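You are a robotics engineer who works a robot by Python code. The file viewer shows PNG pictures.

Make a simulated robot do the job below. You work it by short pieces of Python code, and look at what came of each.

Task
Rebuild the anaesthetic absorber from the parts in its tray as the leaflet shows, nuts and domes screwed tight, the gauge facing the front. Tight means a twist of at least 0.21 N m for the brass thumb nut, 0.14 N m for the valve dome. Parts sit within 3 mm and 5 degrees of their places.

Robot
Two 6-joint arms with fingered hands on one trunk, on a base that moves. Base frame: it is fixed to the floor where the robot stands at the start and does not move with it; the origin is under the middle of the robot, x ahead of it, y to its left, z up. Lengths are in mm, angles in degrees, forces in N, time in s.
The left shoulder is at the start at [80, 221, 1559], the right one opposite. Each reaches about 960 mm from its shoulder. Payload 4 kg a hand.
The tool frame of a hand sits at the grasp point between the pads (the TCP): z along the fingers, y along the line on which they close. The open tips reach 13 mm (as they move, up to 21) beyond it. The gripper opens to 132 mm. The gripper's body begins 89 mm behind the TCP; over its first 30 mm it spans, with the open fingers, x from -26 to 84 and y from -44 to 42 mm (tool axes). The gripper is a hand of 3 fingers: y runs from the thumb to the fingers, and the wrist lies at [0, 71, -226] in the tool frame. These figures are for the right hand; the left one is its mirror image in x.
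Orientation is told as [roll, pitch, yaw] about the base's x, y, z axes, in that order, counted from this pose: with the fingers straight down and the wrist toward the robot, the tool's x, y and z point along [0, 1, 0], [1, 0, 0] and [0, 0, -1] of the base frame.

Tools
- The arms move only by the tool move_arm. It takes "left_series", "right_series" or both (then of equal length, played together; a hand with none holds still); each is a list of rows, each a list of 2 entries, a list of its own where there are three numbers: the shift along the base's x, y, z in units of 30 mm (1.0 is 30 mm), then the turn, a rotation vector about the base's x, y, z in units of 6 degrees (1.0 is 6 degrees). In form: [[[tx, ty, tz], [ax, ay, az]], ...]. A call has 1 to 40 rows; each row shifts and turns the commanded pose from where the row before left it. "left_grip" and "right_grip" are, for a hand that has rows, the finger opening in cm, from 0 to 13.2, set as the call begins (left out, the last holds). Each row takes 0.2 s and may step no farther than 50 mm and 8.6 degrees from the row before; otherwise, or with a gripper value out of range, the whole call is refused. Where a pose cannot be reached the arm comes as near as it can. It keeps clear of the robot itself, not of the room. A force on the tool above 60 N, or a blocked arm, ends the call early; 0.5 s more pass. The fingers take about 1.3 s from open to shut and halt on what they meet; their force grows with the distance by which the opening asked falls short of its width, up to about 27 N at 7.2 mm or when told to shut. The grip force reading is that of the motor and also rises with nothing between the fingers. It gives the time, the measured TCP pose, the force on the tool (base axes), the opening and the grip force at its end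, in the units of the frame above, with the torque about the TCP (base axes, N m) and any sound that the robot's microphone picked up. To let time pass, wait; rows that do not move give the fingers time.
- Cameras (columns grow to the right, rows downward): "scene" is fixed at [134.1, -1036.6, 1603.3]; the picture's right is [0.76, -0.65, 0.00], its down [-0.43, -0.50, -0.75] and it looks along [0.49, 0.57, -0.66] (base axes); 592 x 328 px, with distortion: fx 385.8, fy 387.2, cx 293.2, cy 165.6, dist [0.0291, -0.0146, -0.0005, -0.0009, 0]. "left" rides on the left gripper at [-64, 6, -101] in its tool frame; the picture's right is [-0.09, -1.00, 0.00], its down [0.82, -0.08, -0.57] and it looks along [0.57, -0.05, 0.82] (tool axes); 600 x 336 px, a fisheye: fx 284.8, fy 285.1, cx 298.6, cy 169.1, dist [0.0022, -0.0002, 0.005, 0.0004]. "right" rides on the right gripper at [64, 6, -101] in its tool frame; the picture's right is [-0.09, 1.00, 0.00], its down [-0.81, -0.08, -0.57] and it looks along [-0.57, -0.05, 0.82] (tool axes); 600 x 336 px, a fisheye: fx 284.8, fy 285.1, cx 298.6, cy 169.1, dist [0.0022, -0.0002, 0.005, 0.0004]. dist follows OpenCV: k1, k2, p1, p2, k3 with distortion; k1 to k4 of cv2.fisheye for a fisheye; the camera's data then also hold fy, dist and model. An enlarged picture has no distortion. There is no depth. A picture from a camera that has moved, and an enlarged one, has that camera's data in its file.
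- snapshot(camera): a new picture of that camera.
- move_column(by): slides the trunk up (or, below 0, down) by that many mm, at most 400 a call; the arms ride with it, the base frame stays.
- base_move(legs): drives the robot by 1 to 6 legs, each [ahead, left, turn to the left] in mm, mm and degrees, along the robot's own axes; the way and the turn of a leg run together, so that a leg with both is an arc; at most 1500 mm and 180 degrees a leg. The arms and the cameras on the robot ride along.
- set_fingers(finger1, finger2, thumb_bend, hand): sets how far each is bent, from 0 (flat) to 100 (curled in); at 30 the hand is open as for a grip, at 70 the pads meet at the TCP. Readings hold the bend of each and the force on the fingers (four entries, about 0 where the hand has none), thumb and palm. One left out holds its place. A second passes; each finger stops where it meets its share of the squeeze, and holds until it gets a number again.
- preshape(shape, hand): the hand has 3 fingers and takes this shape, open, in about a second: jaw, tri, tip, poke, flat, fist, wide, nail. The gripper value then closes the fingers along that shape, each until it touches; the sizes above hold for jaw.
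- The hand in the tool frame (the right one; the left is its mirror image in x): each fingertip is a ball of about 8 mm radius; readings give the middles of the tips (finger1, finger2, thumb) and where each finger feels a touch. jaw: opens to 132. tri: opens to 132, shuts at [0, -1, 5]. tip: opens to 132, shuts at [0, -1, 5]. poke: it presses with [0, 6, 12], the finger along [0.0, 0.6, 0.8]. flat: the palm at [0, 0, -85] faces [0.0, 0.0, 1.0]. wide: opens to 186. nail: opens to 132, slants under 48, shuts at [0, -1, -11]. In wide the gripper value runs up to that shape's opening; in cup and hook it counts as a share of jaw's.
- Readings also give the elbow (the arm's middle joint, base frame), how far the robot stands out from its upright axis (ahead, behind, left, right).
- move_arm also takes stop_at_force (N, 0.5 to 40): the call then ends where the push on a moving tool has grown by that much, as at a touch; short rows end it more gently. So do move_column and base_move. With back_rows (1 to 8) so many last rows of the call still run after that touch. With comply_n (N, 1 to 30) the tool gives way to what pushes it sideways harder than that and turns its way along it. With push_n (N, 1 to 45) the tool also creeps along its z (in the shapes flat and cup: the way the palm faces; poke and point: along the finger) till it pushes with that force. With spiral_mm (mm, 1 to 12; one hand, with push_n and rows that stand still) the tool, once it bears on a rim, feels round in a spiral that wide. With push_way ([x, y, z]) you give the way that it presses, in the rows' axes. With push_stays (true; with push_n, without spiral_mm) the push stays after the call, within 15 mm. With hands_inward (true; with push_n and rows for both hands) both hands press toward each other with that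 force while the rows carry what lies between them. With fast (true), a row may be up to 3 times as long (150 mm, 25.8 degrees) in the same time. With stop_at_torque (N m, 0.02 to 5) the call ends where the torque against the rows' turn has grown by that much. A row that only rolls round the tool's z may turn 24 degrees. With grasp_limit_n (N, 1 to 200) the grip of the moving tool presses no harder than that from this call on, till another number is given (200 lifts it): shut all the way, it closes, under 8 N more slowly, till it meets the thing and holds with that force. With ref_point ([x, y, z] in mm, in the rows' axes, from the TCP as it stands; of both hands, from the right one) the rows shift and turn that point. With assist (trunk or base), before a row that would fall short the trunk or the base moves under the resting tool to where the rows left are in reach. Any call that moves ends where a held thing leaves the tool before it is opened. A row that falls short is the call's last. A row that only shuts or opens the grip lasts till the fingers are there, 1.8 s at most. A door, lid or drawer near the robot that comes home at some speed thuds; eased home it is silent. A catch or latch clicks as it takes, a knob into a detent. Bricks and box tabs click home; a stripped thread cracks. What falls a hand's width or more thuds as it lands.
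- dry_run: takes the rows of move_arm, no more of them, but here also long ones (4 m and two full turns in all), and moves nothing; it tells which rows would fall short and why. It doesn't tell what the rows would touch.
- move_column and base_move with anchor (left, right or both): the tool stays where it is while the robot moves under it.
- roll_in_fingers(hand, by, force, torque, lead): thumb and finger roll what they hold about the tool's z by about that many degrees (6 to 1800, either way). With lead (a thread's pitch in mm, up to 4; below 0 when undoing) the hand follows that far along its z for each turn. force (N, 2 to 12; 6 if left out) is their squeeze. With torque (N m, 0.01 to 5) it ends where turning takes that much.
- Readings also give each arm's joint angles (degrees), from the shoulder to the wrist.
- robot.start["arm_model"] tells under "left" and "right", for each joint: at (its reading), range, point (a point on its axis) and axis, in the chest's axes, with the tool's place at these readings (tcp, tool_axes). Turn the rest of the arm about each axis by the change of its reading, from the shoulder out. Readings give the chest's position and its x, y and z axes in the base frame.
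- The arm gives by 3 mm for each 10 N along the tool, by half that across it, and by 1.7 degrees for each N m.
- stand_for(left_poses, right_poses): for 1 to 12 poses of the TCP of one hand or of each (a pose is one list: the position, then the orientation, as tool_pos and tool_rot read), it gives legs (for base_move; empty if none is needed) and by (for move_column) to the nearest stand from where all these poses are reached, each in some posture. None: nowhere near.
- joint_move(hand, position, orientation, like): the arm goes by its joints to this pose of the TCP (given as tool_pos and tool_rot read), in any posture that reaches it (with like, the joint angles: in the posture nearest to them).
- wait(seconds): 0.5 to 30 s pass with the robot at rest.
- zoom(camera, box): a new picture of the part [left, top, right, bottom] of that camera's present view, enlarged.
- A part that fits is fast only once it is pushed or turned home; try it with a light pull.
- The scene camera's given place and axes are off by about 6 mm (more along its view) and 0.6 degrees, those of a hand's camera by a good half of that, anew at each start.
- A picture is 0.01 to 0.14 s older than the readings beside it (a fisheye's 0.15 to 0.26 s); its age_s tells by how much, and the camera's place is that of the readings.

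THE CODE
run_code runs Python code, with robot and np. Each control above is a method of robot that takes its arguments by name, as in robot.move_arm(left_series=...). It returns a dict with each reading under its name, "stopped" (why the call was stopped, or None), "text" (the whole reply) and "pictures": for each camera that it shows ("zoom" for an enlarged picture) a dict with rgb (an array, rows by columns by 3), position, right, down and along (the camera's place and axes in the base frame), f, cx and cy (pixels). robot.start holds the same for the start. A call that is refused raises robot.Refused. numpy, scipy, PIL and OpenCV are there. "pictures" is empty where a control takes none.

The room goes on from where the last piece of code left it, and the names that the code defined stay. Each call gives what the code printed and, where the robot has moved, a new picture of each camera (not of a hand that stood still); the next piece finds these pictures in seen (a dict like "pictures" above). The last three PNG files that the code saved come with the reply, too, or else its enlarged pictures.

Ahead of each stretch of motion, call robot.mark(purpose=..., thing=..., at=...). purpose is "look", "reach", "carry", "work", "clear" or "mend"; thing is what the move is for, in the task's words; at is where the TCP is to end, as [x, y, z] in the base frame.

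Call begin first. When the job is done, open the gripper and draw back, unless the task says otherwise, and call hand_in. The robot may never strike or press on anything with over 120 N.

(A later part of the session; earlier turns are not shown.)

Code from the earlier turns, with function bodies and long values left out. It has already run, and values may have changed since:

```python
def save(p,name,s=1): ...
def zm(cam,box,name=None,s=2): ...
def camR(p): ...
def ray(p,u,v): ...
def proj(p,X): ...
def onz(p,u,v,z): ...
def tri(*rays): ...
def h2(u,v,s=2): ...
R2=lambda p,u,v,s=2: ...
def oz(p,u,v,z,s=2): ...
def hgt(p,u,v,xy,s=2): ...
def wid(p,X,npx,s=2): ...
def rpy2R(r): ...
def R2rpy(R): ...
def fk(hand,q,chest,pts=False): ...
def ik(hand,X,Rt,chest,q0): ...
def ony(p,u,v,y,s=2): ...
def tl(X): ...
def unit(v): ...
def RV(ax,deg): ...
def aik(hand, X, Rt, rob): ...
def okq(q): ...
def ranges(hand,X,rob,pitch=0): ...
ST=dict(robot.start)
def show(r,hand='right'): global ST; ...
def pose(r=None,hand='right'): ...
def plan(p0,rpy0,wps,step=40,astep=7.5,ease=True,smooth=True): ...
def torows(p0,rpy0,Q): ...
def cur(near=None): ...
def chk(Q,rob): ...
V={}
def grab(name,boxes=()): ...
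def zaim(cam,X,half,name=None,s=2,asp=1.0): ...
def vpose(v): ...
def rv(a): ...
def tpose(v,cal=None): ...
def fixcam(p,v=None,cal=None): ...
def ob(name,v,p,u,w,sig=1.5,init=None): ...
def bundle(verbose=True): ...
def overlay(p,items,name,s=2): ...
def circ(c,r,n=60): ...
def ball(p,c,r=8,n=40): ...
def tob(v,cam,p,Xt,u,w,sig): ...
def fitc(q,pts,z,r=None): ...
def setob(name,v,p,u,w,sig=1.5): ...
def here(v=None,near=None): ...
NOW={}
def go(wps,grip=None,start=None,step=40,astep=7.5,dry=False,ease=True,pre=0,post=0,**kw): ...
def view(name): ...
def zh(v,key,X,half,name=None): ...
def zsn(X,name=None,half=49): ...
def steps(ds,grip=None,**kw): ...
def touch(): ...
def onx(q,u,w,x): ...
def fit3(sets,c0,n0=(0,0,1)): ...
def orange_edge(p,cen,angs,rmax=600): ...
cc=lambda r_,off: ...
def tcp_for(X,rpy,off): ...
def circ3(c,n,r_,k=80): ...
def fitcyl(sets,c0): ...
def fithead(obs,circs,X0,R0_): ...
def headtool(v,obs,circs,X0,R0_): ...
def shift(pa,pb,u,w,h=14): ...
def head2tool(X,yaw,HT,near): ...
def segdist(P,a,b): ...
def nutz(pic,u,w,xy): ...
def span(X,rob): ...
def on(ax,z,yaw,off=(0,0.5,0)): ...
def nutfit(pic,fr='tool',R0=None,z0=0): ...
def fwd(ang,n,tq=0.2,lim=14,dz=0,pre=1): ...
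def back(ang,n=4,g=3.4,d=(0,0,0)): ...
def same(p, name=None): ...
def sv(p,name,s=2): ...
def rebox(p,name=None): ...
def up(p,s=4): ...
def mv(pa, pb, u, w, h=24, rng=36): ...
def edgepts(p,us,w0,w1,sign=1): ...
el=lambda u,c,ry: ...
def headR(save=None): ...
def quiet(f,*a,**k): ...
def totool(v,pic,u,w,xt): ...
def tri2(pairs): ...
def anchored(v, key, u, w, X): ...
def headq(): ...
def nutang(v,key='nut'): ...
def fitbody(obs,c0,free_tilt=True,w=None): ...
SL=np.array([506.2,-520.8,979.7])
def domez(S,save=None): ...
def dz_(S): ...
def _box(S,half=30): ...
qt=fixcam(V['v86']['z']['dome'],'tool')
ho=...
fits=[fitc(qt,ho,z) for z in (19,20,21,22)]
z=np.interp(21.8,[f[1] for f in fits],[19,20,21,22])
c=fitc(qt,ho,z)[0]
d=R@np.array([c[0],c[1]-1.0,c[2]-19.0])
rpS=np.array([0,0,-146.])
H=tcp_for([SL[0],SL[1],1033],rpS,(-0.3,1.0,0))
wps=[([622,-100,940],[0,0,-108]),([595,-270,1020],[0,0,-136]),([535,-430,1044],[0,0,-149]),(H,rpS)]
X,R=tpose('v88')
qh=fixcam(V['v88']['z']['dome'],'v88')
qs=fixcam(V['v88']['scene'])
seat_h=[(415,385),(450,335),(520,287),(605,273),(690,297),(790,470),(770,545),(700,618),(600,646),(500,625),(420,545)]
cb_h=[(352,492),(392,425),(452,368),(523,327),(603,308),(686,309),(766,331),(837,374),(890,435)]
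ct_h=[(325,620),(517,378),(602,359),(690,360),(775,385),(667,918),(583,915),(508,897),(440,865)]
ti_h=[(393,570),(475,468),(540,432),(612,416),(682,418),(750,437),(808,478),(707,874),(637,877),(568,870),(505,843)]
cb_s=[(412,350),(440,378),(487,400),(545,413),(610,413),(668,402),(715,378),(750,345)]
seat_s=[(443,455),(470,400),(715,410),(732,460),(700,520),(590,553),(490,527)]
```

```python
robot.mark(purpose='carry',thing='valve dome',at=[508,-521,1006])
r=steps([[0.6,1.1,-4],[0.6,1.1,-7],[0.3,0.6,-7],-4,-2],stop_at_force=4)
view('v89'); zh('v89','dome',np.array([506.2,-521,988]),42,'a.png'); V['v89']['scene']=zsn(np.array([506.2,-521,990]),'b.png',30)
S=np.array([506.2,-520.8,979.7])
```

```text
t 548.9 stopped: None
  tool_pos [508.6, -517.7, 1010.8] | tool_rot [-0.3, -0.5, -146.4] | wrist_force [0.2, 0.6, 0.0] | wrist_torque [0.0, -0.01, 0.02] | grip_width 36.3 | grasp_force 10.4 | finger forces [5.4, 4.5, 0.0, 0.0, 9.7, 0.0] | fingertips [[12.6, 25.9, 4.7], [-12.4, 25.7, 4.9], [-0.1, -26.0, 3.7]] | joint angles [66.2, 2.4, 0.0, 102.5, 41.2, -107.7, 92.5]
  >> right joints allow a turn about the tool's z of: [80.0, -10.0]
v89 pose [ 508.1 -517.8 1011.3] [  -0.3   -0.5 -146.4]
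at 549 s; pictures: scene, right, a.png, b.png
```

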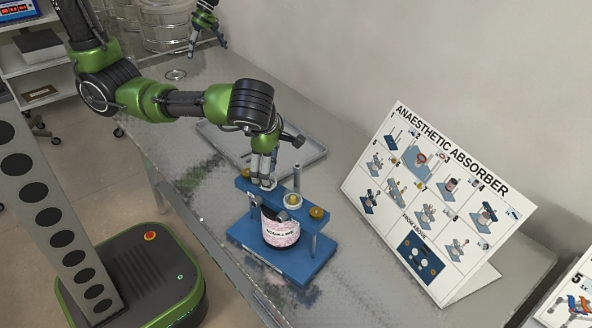

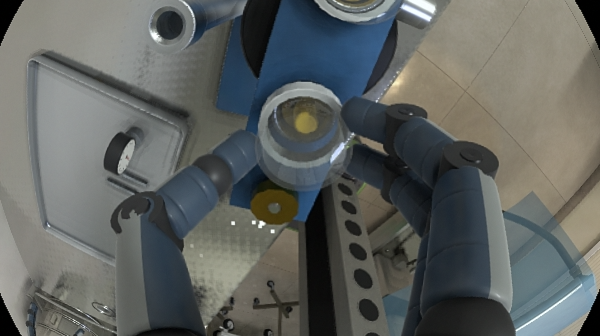

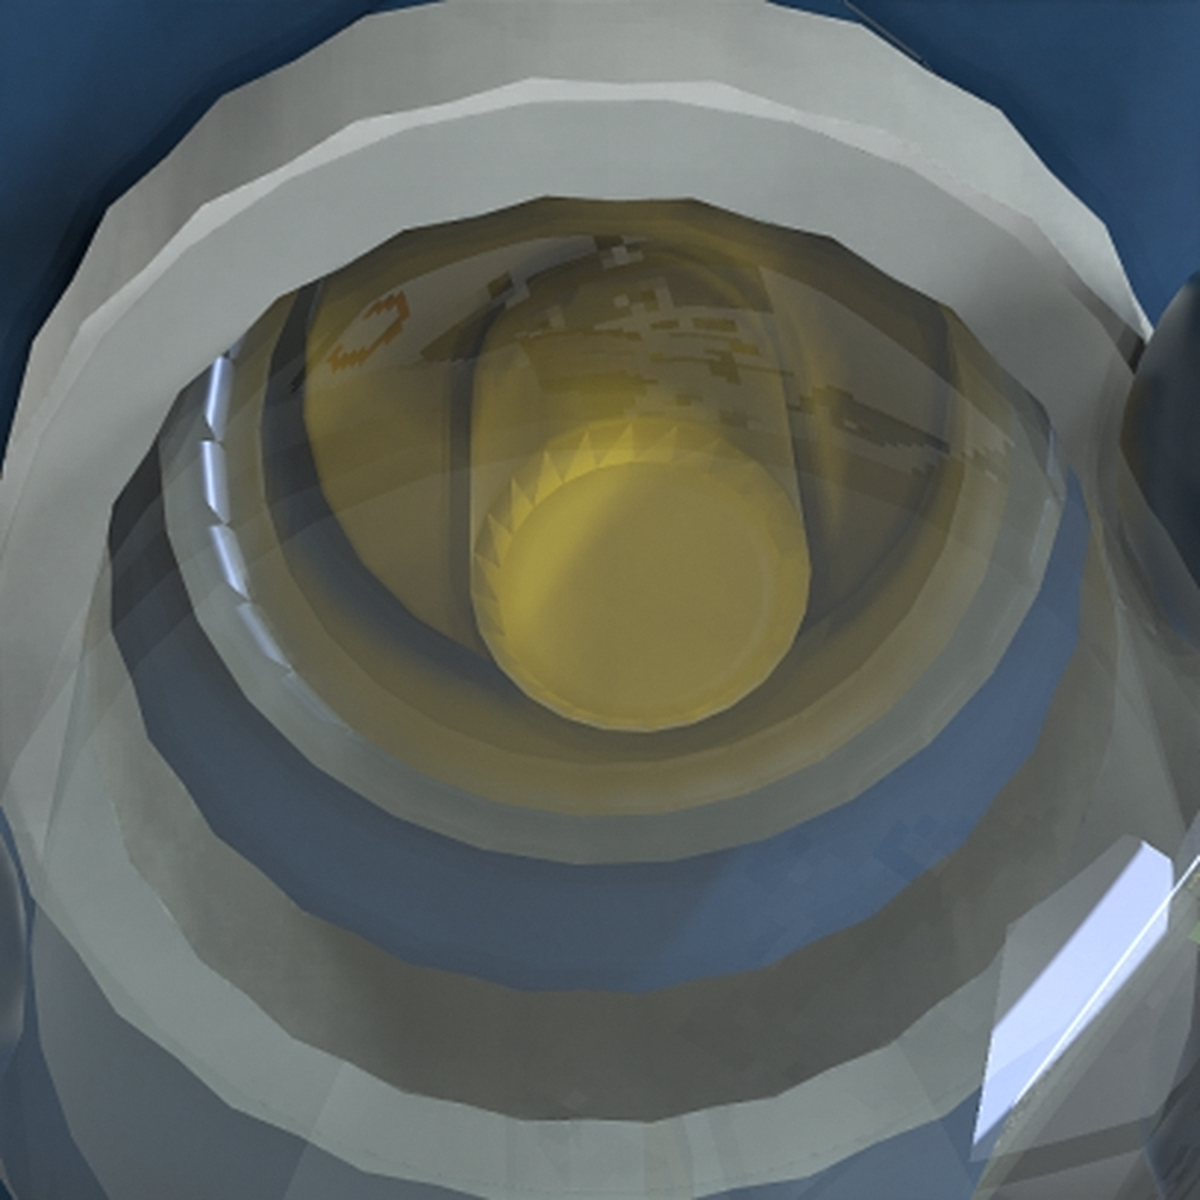

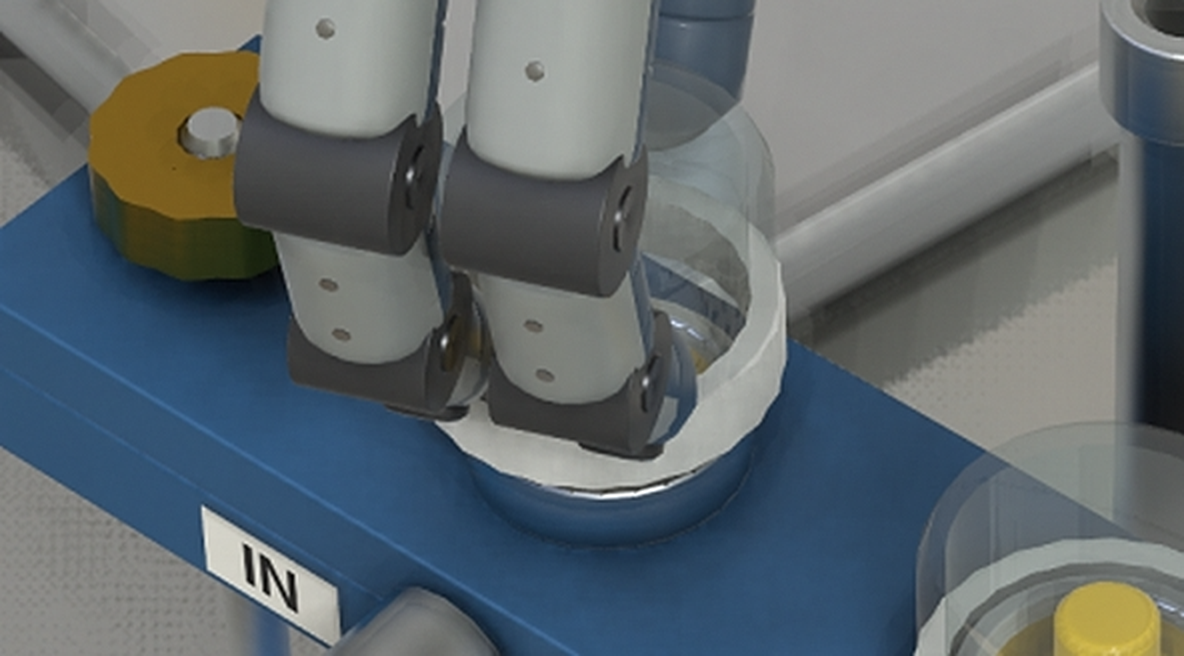

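```python
qh=fixcam(V['v89']['z']['dome'],'v89'); qs=fixcam(V['v89']['scene'])
seat_h=[(160,440),(170,520),(200,625),(290,745),(420,828),(580,863),(740,848),(880,785),(995,670),(1058,520)]
cb_h=[(33,343),(107,207),(218,97),(363,15),(862,24),(1000,108),(1103,222)]
ct_h=[(82,328),(203,205),(357,120),(533,78),(713,79),(885,130)]
ti_h=[(112,510),(160,420),(280,297),(405,230),(547,196),(692,198),(832,238),(950,307),(1050,420),(405,1090),(525,1121),(652,1121),(775,1095),(890,1040),(290,1035)]
cbi_h=[(147,735),(215,835),(305,912),(412,965),(527,991),(650,992),(770,965),(875,912),(965,835),(1033,740),(1078,635)]
print('seat hand',fitc(qh,seat_h,979.7))
print('dome hand',fitbody([(qh,cb_h,21.85,0),(qh,ct_h,21.85,10.3),(qh,ti_h,18,10.3),(qh,cbi_h,18,0)],[505,-520,983]))
print('dome hand notilt',fitbody([(qh,cb_h,21.85,0),(qh,ct_h,21.85,10.3),(qh,ti_h,18,10.3),(qh,cbi_h,18,0)],[505,-520,983],False))
cb_s=[(437,425),(470,458),(520,480),(580,490),(640,487),(695,470),(740,443),(775,402)]
for z in (983,984,985): print('scene',z,fitc(qs,cb_s,z,21.85))
print('stem',fitc(qh,[(500,545),(540,490),(620,460),(700,468),(770,520),(785,590),(750,680),(650,725),(560,700),(500,630)],991.7))
```

```text
seat hand (array([ 506.5, -520.5,  979.7]), np.float64(16.88), 0.11, array([614.9, 472.5]))
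dome hand (array([ 506.1, -518.1,  983.2]), array([ 0., -0.,  1.]), 1.2, array([ 0.1,  0.2,  0.2,  0.2,  0.1,  0.2,  0.2, -0.1, -0. , -0.1, -0.1, -0.1, -0.1, -0. , -0. , -0.1, -0.1, -0.1, -0.1, -0.1, -0.1, -0.1, -0.4,
       -0.3, -0.3, -0.3, -0.3, -0.2,  0.2,  0.2,  0.2,  0.2,  0.2,  0.2,  0.2,  0.2,  0.1,  0.1,  0.2]))
dome hand notilt (array([ 506.4, -518.6,  984.2]), array([0., 0., 1.]), 0.0, array([-0.1,  0. ,  0. ,  0.1,  0. ,  0.1, -0. , -0.1,  0. ,  0.1,  0. ,  0.1, -0. , -0.1, -0. ,  0. ,  0. ,  0. ,  0. , -0. , -0. , -0.1, -0.4,
       -0.3, -0.4, -0.4, -0.4, -0.3,  0.1,  0.2,  0.3,  0.4,  0.4,  0.4,  0.4,  0.3,  0.2,  0.1,  0.1]))
scene 983 (array([ 507.4, -518.6,  983. ]), 21.85, 0.18, array([601. , 358.2]))
scene 984 (array([ 506.8, -519.4,  984. ]), 21.85, 0.2, array([601. , 357.9]))
scene 985 (array([ 506.2, -520.2,  985. ]), 21.85, 0.21, array([600.9, 357.6]))
stem (array([ 506.5, -521.6,  991.7]), np.float64(5.1), 0.12, array([640.2, 592.8]))
at 549 s; pictures: none, as the robot has not moved
```

```python
r=steps([[-0.1,-1.2,-0.5],[-0.1,-0.9,-1],-1.5,-1.5,-1.5,-1.2,-1],stop_at_force=4)
z=dz_(S)
view('v90'); zh('v90','dome',np.array([506.2,-521,984]),46,'a.png'); V['v90']['scene']=zsn(np.array([506.2,-521,985]),'b.png',30)
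```

```text
t 550.7 stopped: None
  tool_pos [507.6, -520.3, 1003.3] | tool_rot [-0.1, -0.4, -146.4] | wrist_force [-0.9, 1.1, 1.2] | wrist_torque [0.02, -0.01, 0.0] | grip_width 35.5 | grasp_force 9.6 | finger forces [5.3, 5.4, 0.1, 0.1, 9.3, 0.0] | fingertips [[12.2, 25.2, 4.2], [-12.4, 25.7, 4.9], [-0.2, -26.7, 4.0]] | joint angles [66.4, 2.5, 0.0, 101.2, 41.1, -106.8, 91.3]
  >> right joints allow a turn about the tool's z of: [80.0, -10.0]
   dome bottom 977.1 0.18
v90 pose [ 507.4 -520.5 1003.8] [  -0.1   -0.4 -146.3]
at 551 s; pictures: scene, right, a.png, b.png
```

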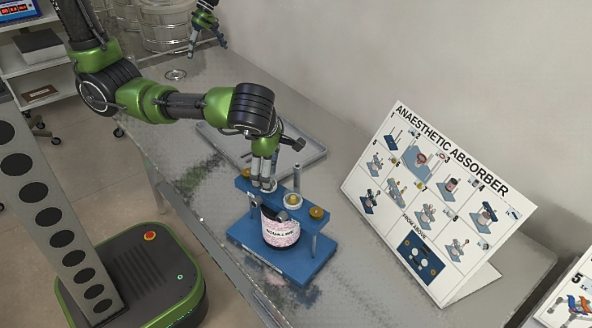

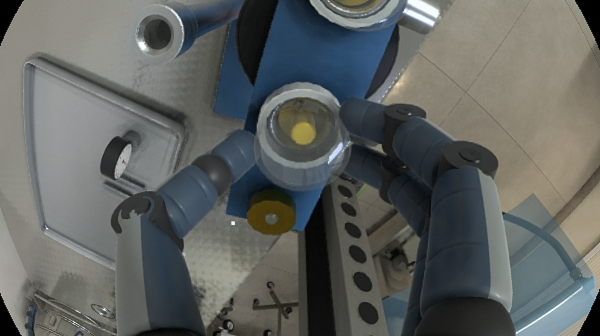

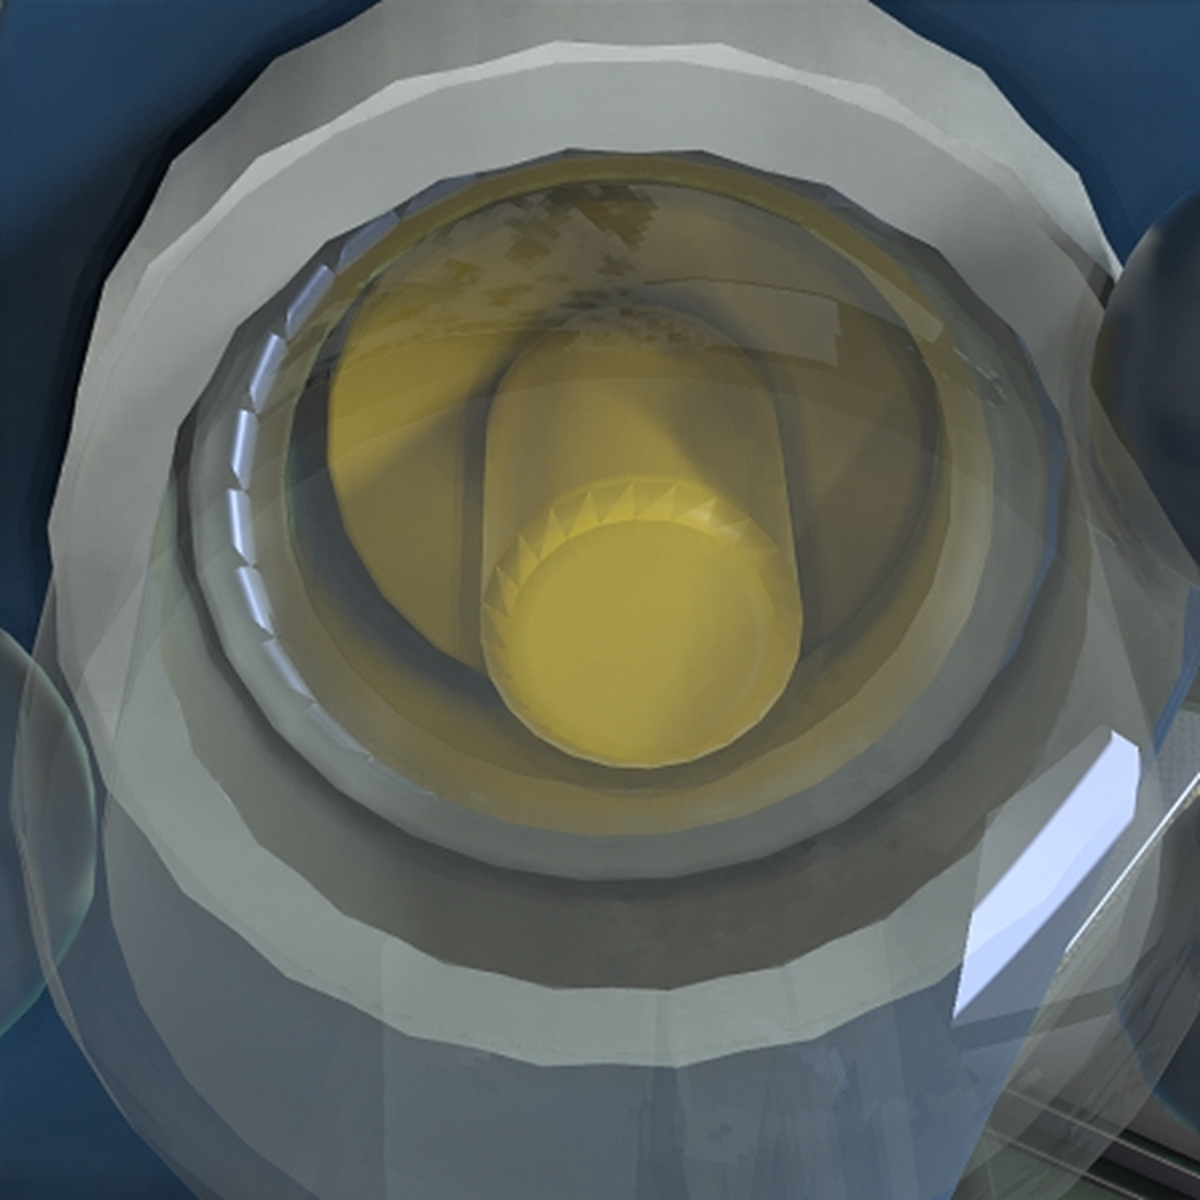

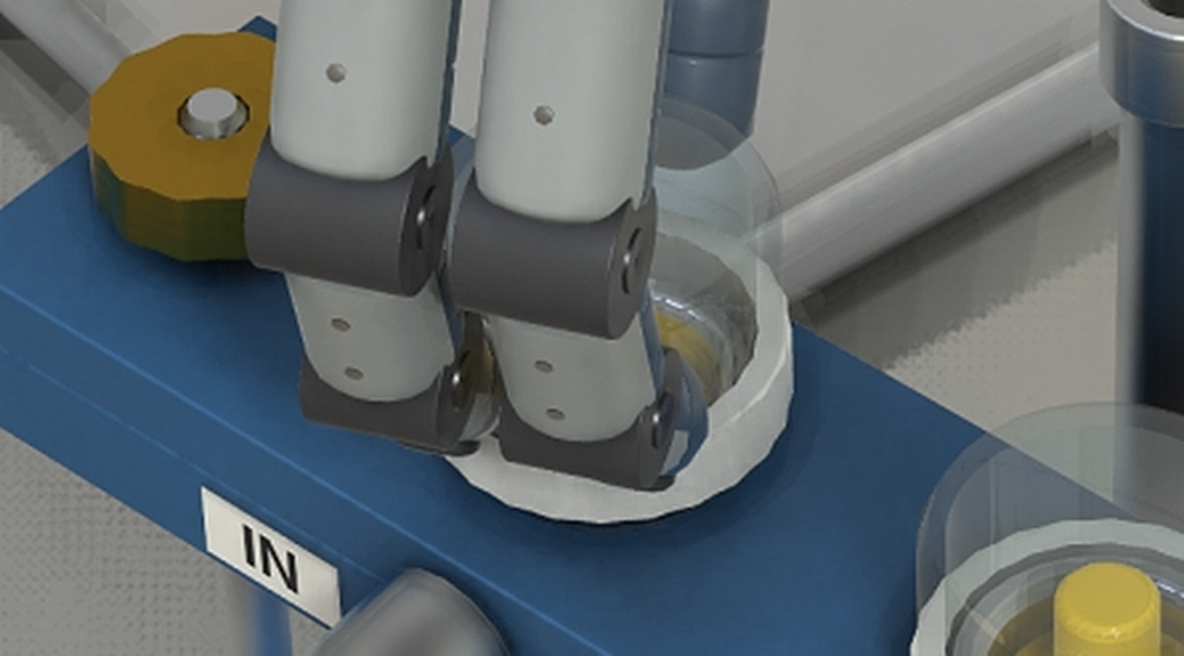

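```python
robot.mark(purpose='work',thing='valve dome',at=[507.5,-520.5,1001])
r=steps([[0,0,-0.4/9,0,0,-78/9]]*9,stop_at_torque=0.15)
z=dz_(S)
view('v91'); zh('v91','dome',np.array([506.2,-521,984]),55,'a.png'); V['v91']['scene']=zsn(np.array([516,-525,990]),'b.png',36)
```

```text
t 553.0 stopped: None
  tool_pos [508.7, -521.2, 1002.9] | tool_rot [0.0, -0.1, 135.7] | wrist_force [-3.6, -1.6, 2.2] | wrist_torque [0.0, 0.08, 0.04] | grip_width 36.4 | grasp_force 10.0 | finger forces [6.0, 5.6, 0.1, 0.0, 9.6, 0.0] | fingertips [[12.2, 25.2, 4.2], [-12.4, 25.7, 4.9], [0.5, -26.4, 4.1]] | joint angles [59.0, -8.8, 0.0, 112.8, 10.3, -65.3, 164.3]
  >> right joints allow a turn about the tool's z of: [0.0, -90.0]
   dome bottom 976.7 0.18
v91 pose [ 507.7 -521.8 1003.6] [  0.   -0.1 135.7]
at 553 s; pictures: scene, right, a.png, b.png
```

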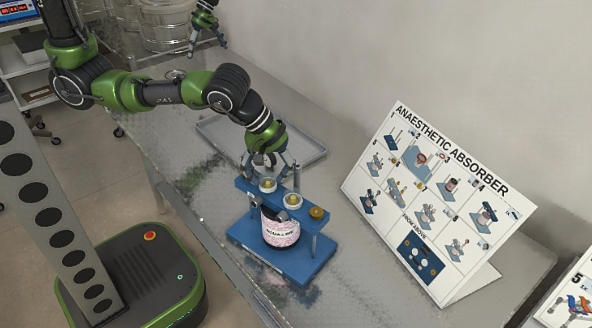

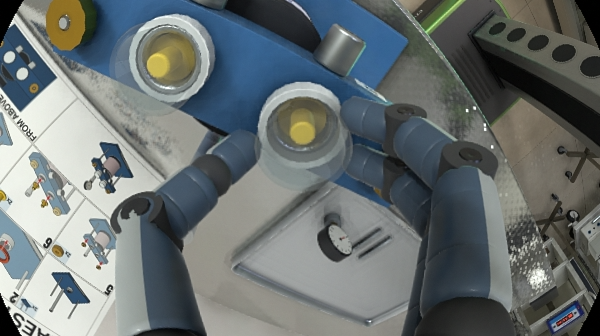

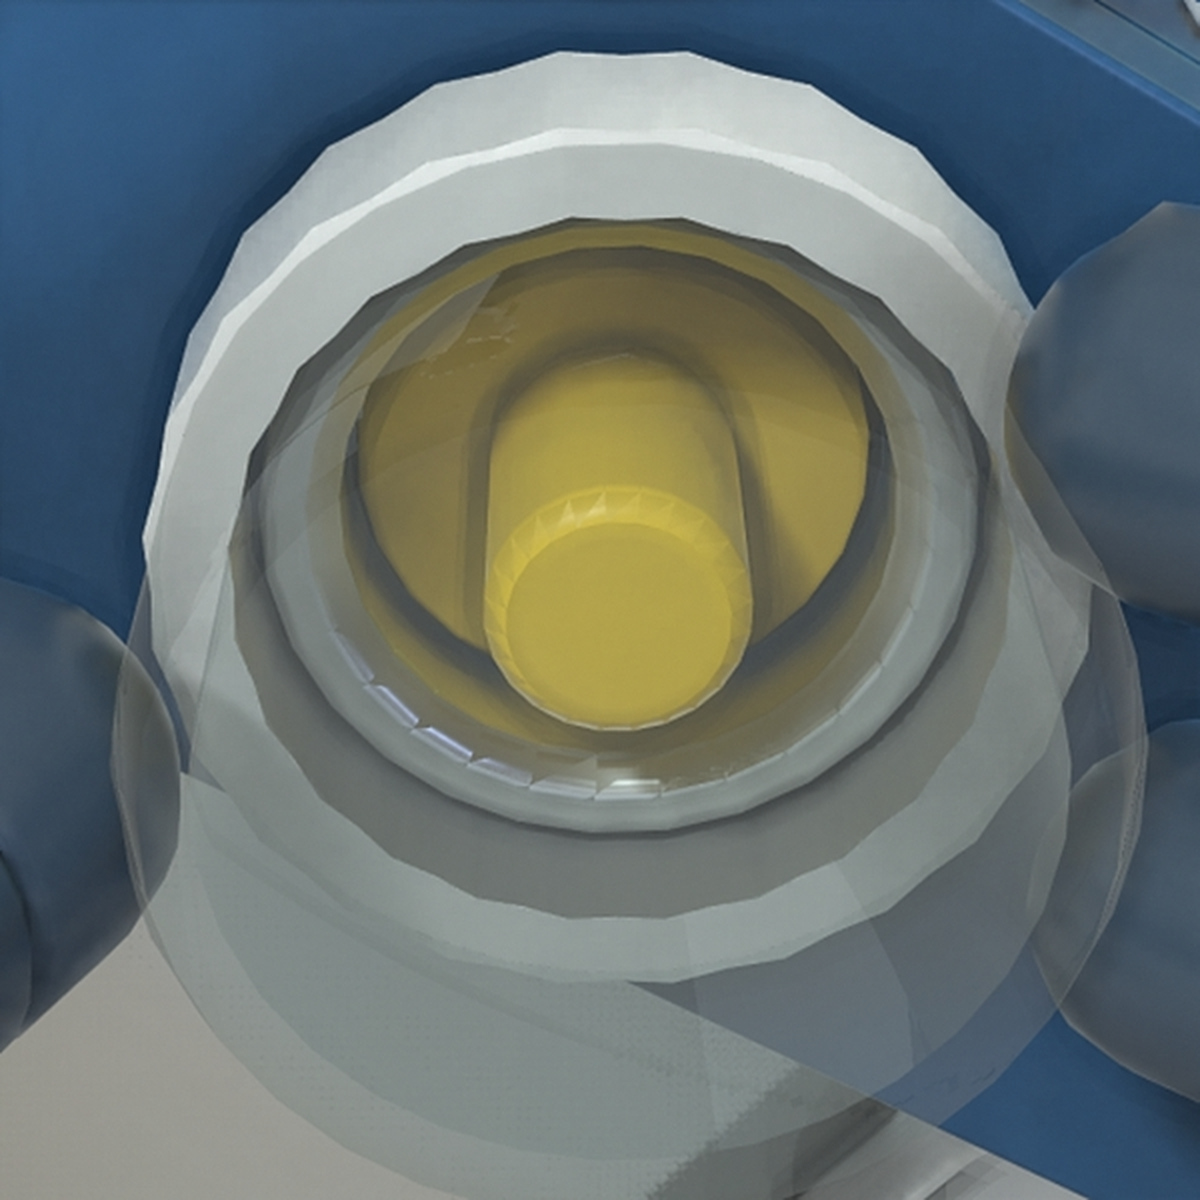

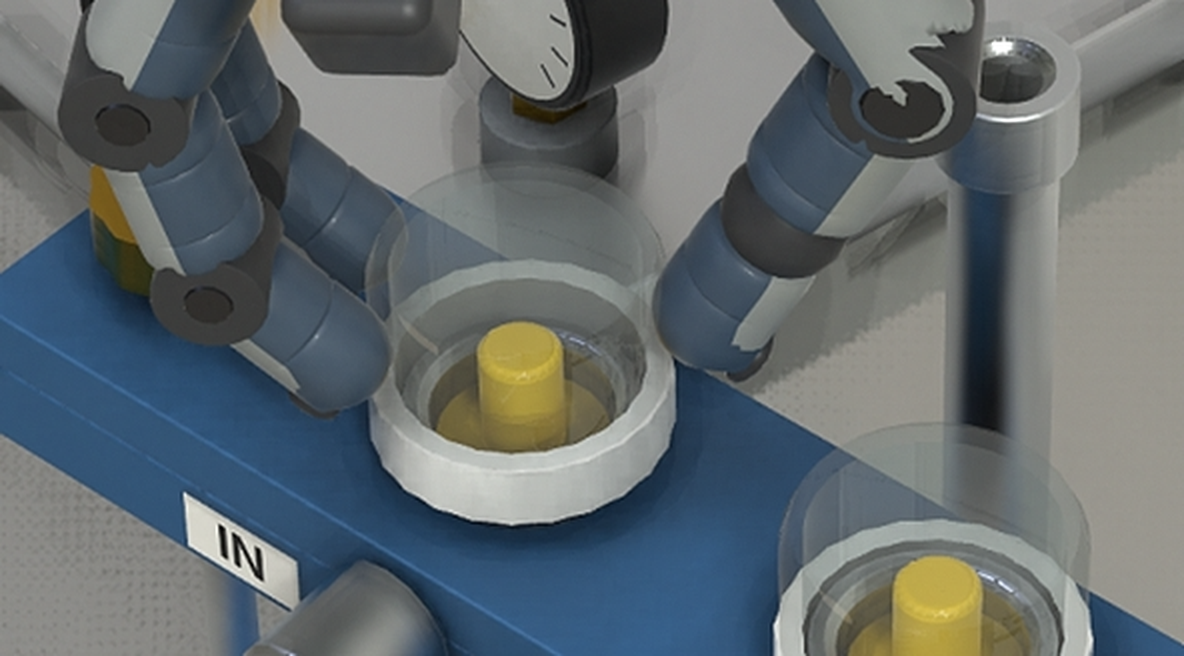

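```python
print(NOW['pose'])
quiet(back,82,4,4.6,(-0.8,-0.3,0.0)); print(ST['right_tool_pos'],ST['right_tool_rot'],ST['right_wrist_force'],ST['right_touch'])
quiet(fwd,83,5,0.15,12); print(ST['stopped'],ST['right_tool_pos'],ST['right_tool_rot'],ST['right_wrist_force'],ST['right_wrist_torque'],ST['right_grip_width']); z=dz_(S)
V['v91']['scene2']=zsn(np.array([516,-525,990]),'b.png',36)
```

```text
(array([ 508.5, -519.8, 1000.4]), array([   0.,    0., -224.]))
  t 555.7 None pos [508.5, -521.9, 1002.6] yaw -142.1 F [0.0, 0.1, -1.0] T [0.0, 0.02, -0.01] w 45.3 gf 0.1 []
Traceback (most recent call last):
  File "code173", line 2, in <module>
    quiet(back,82,4,4.6,(-0.8,-0.3,0.0)); print(ST['right_tool_pos'],ST['right_tool_rot'],ST['right_wrist_force'],ST['right_touch'])
                                                                                                                  ~~^^^^^^^^^^^^^^^
KeyError: 'right_touch'
at 556 s; pictures: scene, right
```

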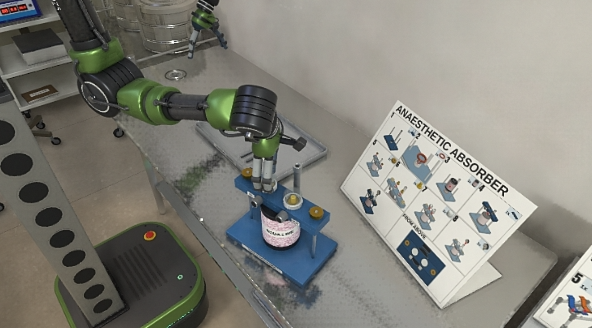

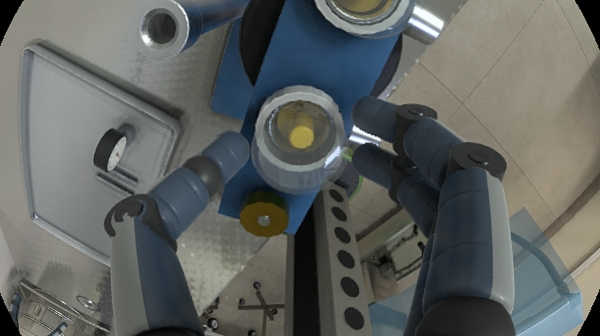

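```python
quiet(fwd,83,5,0.15,12); z=dz_(S)
quiet(back,83,4,4.6,(-0.6,0.2,-0.3)); quiet(fwd,83,5,0.15,12); z=dz_(S)
V['v91']['scene2']=zsn(np.array([516,-525,990]),'b.png',36)
```

```text
t 558.0 None pos [505.5, -521.2, 1001.1] yaw 134.7 F [-3.2, -2.6, -0.6] T [0.01, 0.03, 0.02] w 35.7 gf 12.0 []
   dome bottom 976.3 0.17
  t 560.8 None pos [507.4, -520.9, 1001.1] yaw -141.9 F [0.5, 0.7, 0.1] T [-0.02, 0.02, 0.02] w 45.5 gf 0.2 []
  t 563.5 None pos [507.9, -522.1, 1000.4] yaw 134.7 F [-4.3, -2.3, -0.1] T [0.02, 0.04, 0.09] w 35.3 gf 12.2 []
   dome bottom 975.85 0.17
at 563 s; pictures: scene, right, b.png
```

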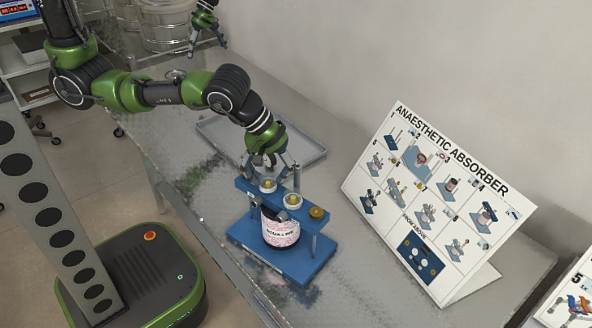

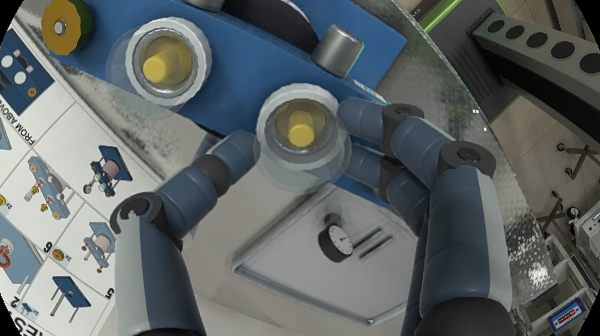

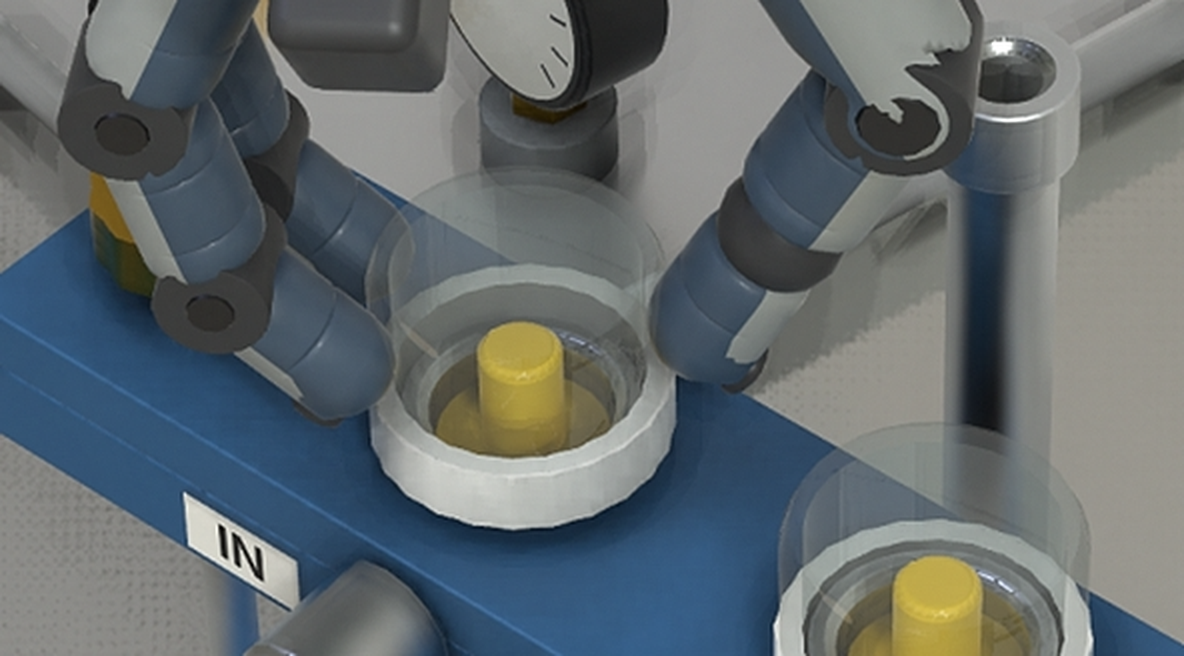

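```python
d=(-0.6,-0.6,0.2)
for i in range(9):
    quiet(back,83,4,4.6,d); d=(0,0,0)
    if ST['stopped']: break
    quiet(fwd,83,5,0.15,12); z=dz_(S)
    if ST['stopped'] or z<972.1: break
V['v91']['scene2']=zsn(np.array([516,-525,990]),'b.png',36); print(NOW['pose'])
```

```text
t 566.4 None pos [507.6, -521.4, 1001.8] yaw -142.1 F [0.0, -0.5, -0.5] T [0.0, 0.03, -0.02] w 46.1 gf 0.1 []
  t 569.0 None pos [506.5, -520.7, 1001.8] yaw 134.4 F [-2.6, 2.2, 0.0] T [0.07, 0.07, 0.02] w 35.2 gf 11.7 []
   dome bottom 975.35 0.18
  t 571.4 None pos [506.4, -521.3, 1002.8] yaw -142.3 F [-0.4, 0.4, -0.4] T [0.02, -0.04, 0.0] w 46.4 gf 0.1 []
  t 573.7 None pos [505.5, -520.0, 1002.6] yaw 134.9 F [-5.4, -1.2, 0.0] T [-0.02, 0.06, 0.03] w 36.2 gf 11.6 []
   dome bottom 974.9 0.18
  t 576.4 None pos [506.5, -520.8, 1002.2] yaw -142.4 F [0.4, 0.0, 0.0] T [-0.01, 0.05, 0.0] w 45.0 gf 0.1 []
  t 579.2 None pos [506.0, -521.8, 1001.7] yaw 134.5 F [-2.5, 1.0, -0.1] T [0.04, -0.01, 0.04] w 35.0 gf 11.7 []
   dome bottom 974.5 0.17
  t 581.6 None pos [506.5, -521.0, 1003.0] yaw -142.4 F [-0.6, 0.0, -0.3] T [-0.02, -0.01, 0.01] w 46.1 gf 0.0 []
  t 583.8 None pos [506.7, -521.1, 1002.5] yaw 134.9 F [-2.7, 0.8, 0.7] T [0.03, 0.04, 0.09] w 35.4 gf 12.2 []
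   dome bottom 974.05 0.18
  t 586.2 None pos [509.0, -521.9, 1001.9] yaw -142.2 F [-0.4, 0.6, -0.6] T [0.0, -0.02, 0.02] w 44.9 gf 0.1 []
  t 588.6 None pos [505.7, -521.2, 1001.6] yaw 134.9 F [-3.0, -2.5, -0.7] T [0.0, 0.03, 0.02] w 34.9 gf 12.5 []
   dome bottom 973.6 0.16
  t 591.1 None pos [508.3, -521.3, 1001.7] yaw -142.2 F [1.3, 0.4, 0.3] T [0.0, 0.0, 0.01] w 45.0 gf 0.1 []
  t 593.7 None pos [506.7, -521.0, 1000.5] yaw 135.0 F [-1.1, 1.8, 0.9] T [0.01, 0.05, 0.01] w 34.2 gf 12.1 []
   dome bottom 973.1 0.17
  t 596.8 None pos [506.7, -519.8, 1003.1] yaw -142.6 F [0.0, -0.1, -0.1] T [-0.02, -0.01, -0.04] w 45.3 gf 0.1 []
  t 599.0 None pos [505.3, -519.1, 1000.5] yaw 135.0 F [-1.4, 1.8, 0.3] T [0.04, 0.05, 0.05] w 35.5 gf 8.5 []
   dome bottom 972.7 0.16
  t 601.2 None pos [506.0, -520.7, 1002.0] yaw -142.4 F [0.9, 0.4, -0.2] T [0.01, -0.04, 0.0] w 46.1 gf 0.0 []
  t 603.4 None pos [506.4, -520.4, 1001.7] yaw 134.9 F [1.4, 1.8, 0.2] T [0.05, -0.01, 0.03] w 36.8 gf 11.9 []
   dome bottom 972.25 0.16
  t 605.7 None pos [505.9, -520.8, 1002.3] yaw -142.3 F [-0.2, -0.6, -0.2] T [0.0, -0.05, -0.01] w 46.3 gf 0.2 []
  t 607.9 None pos [506.5, -521.5, 1002.8] yaw 135.0 F [-0.4, 0.2, 0.6] T [0.05, 0.01, 0.04] w 36.7 gf 12.1 []
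   dome bottom 971.8 0.17
(array([ 506.5, -520.5, 1000.3]), array([   0.,    0., -225.]))
at 608 s; pictures: scene, b.png
```

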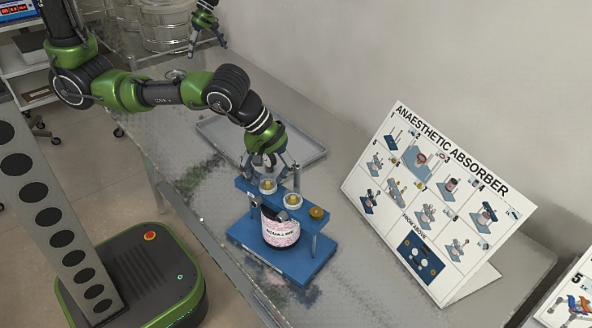

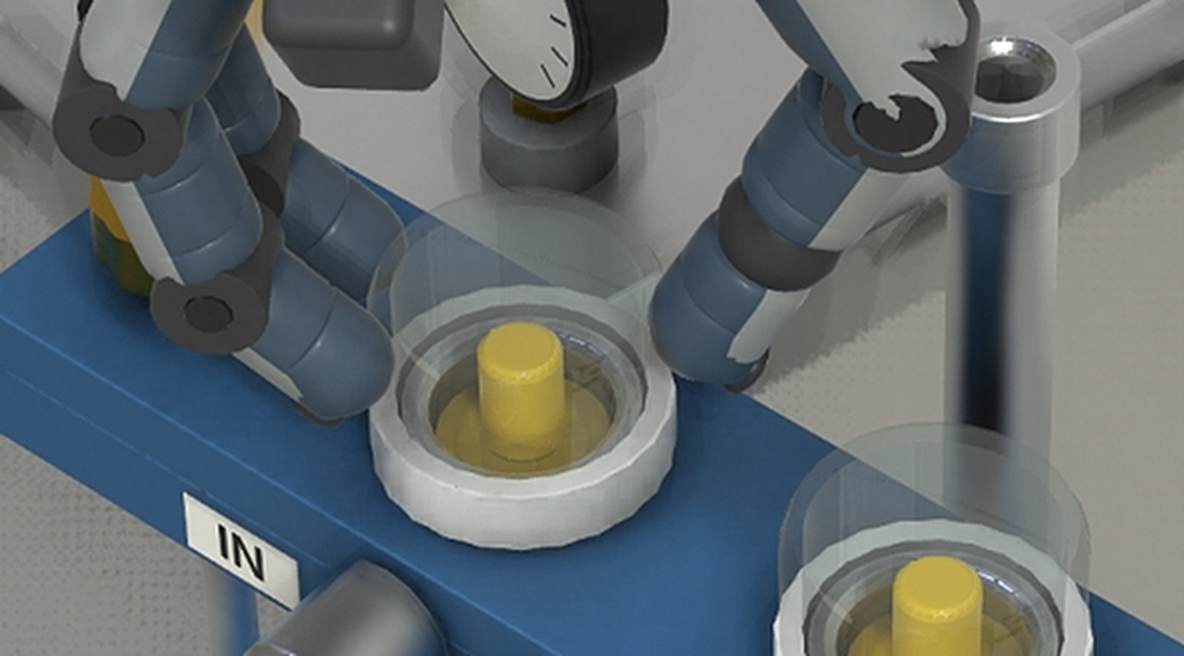

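```python
quiet(back,83,4,4.6,(0,0,-0.6))
r=fwd(83,11,0.2,16); z=dz_(S)
print(r['text'][:400])
V['v91']['scene2']=zsn(np.array([516,-525,990]),'b.png',36); print(NOW['pose'])
```

```text
t 610.1 None pos [506.1, -520.2, 1002.0] yaw -142.3 F [-0.3, -0.4, -0.3] T [0.04, 0.01, 0.01] w 46.3 gf 0.2 []
t 613.8 stopped: None
  tool_pos [506.2, -519.9, 1001.5] | tool_rot [0.2, -0.3, 134.9] | wrist_force [1.4, 1.6, 0.6] | wrist_torque [-0.04, 0.03, 0.1] | grip_width 35.1 | grasp_force 15.9 | finger forces [8.4, 8.1, 0.0, 0.1, 14.3, 0.0] | fingertips [[12.6, 23.8, 4.2], [-11.3, 23.0, 5.6], [-0.3, -27.5, 2.9]] | joint angles [59.0, -8.9, 0.0, 112.8, 9.6, -65.2, 165.3]
  >> right joints allow a turn about the tool's z of: [0.0, -90.0]
   dome bottom 971.4 0.15
t: 613.8
left_tool_pos: [808.8, 246.5, 941.9]
left_tool_rot: [0.1, 0.0, 0.0]
left_wrist_force: [-0.6, 0.1, -0.1]
left_wrist_torque: [-0.01, 0.01, -0.01]
left_grip_width: 131.7
left_grasp_force: 0.0
left_shape: jaw
left_bend: [30.0, 30.0, 30.0]
left_finger forces: [0.1, 0.0, 0.0, 0.0, 0.1, 0.0]
left_fingertips: [[-11.5, 74.1, 5.4], [12.3, 73.8, 4.9], [-0.1, -75.7, 4.2]]
left_joint angles: [0.0, 39.
(array([ 506.5, -520.5,  999.7]), array([   0.,    0., -225.]))
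at 614 s; pictures: scene, b.png
```

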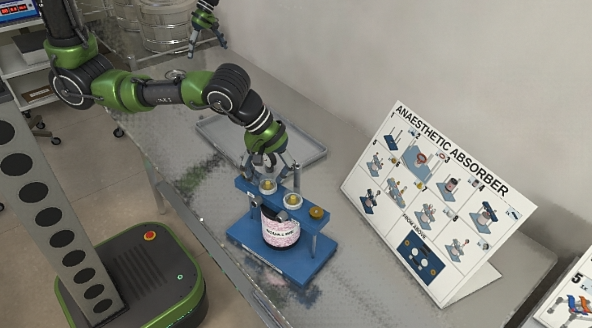

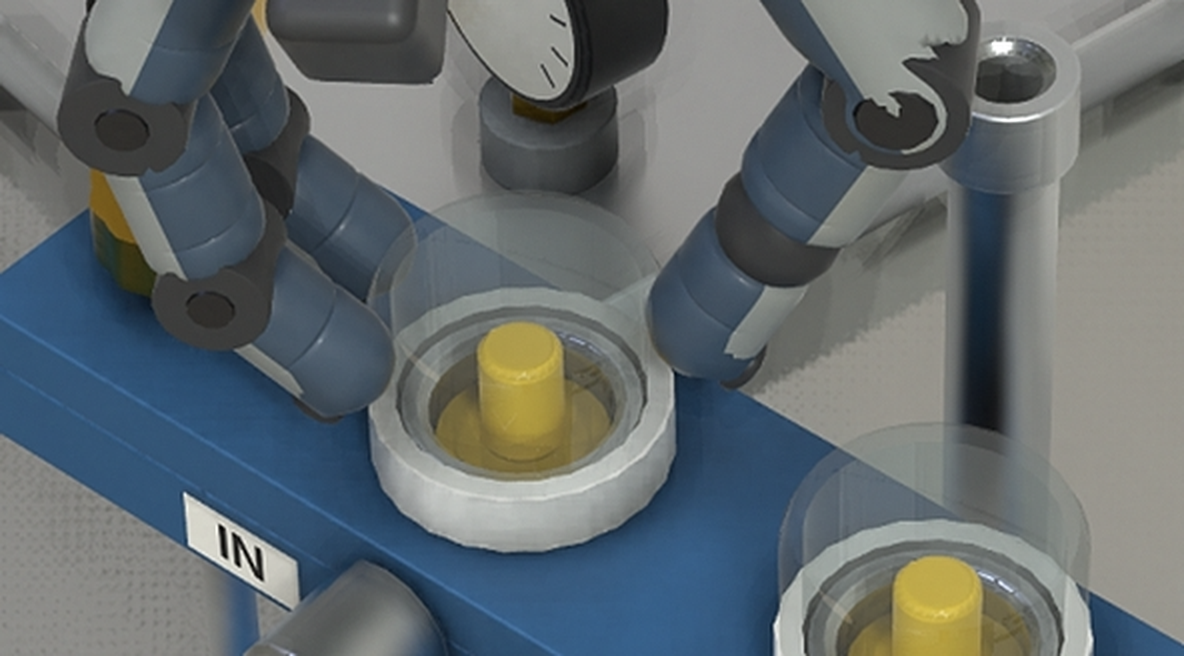

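```python
quiet(back,70,4,4.6,(0,0,0))
r=fwd(66,16,0.2,16); z=dz_(S)
V['v91']['scene2']=zsn(np.array([516,-525,990]),'b.png',36); print(NOW['pose'])
```

```text
t 616.0 None pos [506.6, -521.5, 1000.4] yaw -155.2 F [0.0, 0.4, 0.1] T [0.0, -0.03, 0.03] w 44.9 gf 0.1 []
t 619.1 stopped: stopped in row 6 (right hand): the torque grew by the amount asked; the commanded pose is now the measured one
  tool_pos [509.1, -520.5, 1000.2] | tool_rot [-0.3, -0.3, -173.2] | wrist_force [1.0, 1.7, 0.2] | wrist_torque [0.02, 0.02, 0.13] | grip_width 33.7 | grasp_force 16.4 | finger forces [8.1, 7.2, 0.1, 0.0, 15.4, 0.0] | fingertips [[12.1, 24.3, 4.6], [-12.4, 24.9, 4.8], [0.0, -25.7, 4.6]] | joint angles [66.3, -2.4, 0.0, 106.2, 37.9, -90.3, 111.9]
  >> right joints allow a turn about the tool's z of: [50.0, -40.0] / stopped in row 6 (right hand): the torque grew by the amount asked; the commanded pose is now the measured one
   dome bottom 971.3 0.15
(array([ 509.1, -520.5, 1000.2]), array([  -0.3,   -0.3, -173.2]))
at 619 s; pictures: scene, right, b.png
```

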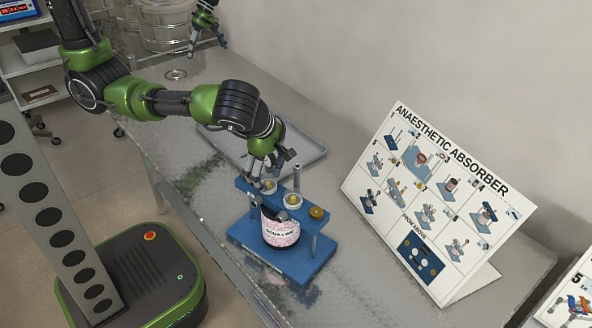

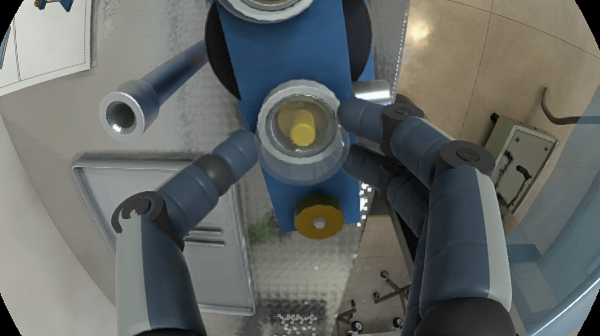

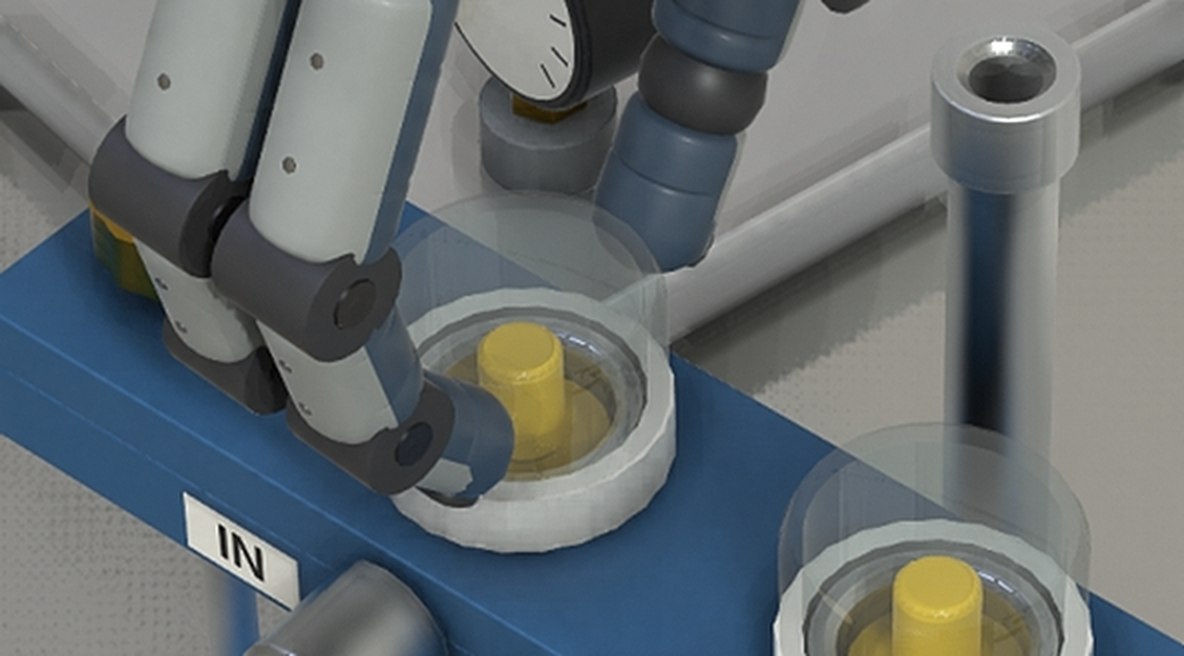

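```python
r=steps([[0,0,0,0,0,-2]]*4+[[0,0,0,0,0,0]]*3,stop_at_torque=0.12); z=dz_(S)
```

```text
t 620.4 stopped: stopped in row 4 (right hand): the torque grew by the amount asked; the commanded pose is now the measured one
  tool_pos [509.2, -520.4, 1000.1] | tool_rot [-0.4, -0.4, -178.2] | wrist_force [1.2, 0.4, -0.2] | wrist_torque [0.03, -0.02, 0.16] | grip_width 33.7 | grasp_force 15.8 | finger forces [9.2, 7.1, 0.0, 0.1, 15.2, 0.0] | fingertips [[12.1, 24.3, 4.6], [-12.4, 24.9, 4.8], [0.0, -25.7, 4.6]] | joint angles [66.0, -3.2, 0.0, 107.1, 36.4, -87.3, 116.2]
  >> right joints allow a turn about the tool's z of: [50.0, -40.0] / stopped in row 4 (right hand): the torque grew by the amount asked; the commanded pose is now the measured one
   dome bottom 971.3 0.15
at 620 s; pictures: scene, right, 873_zoom.png
```

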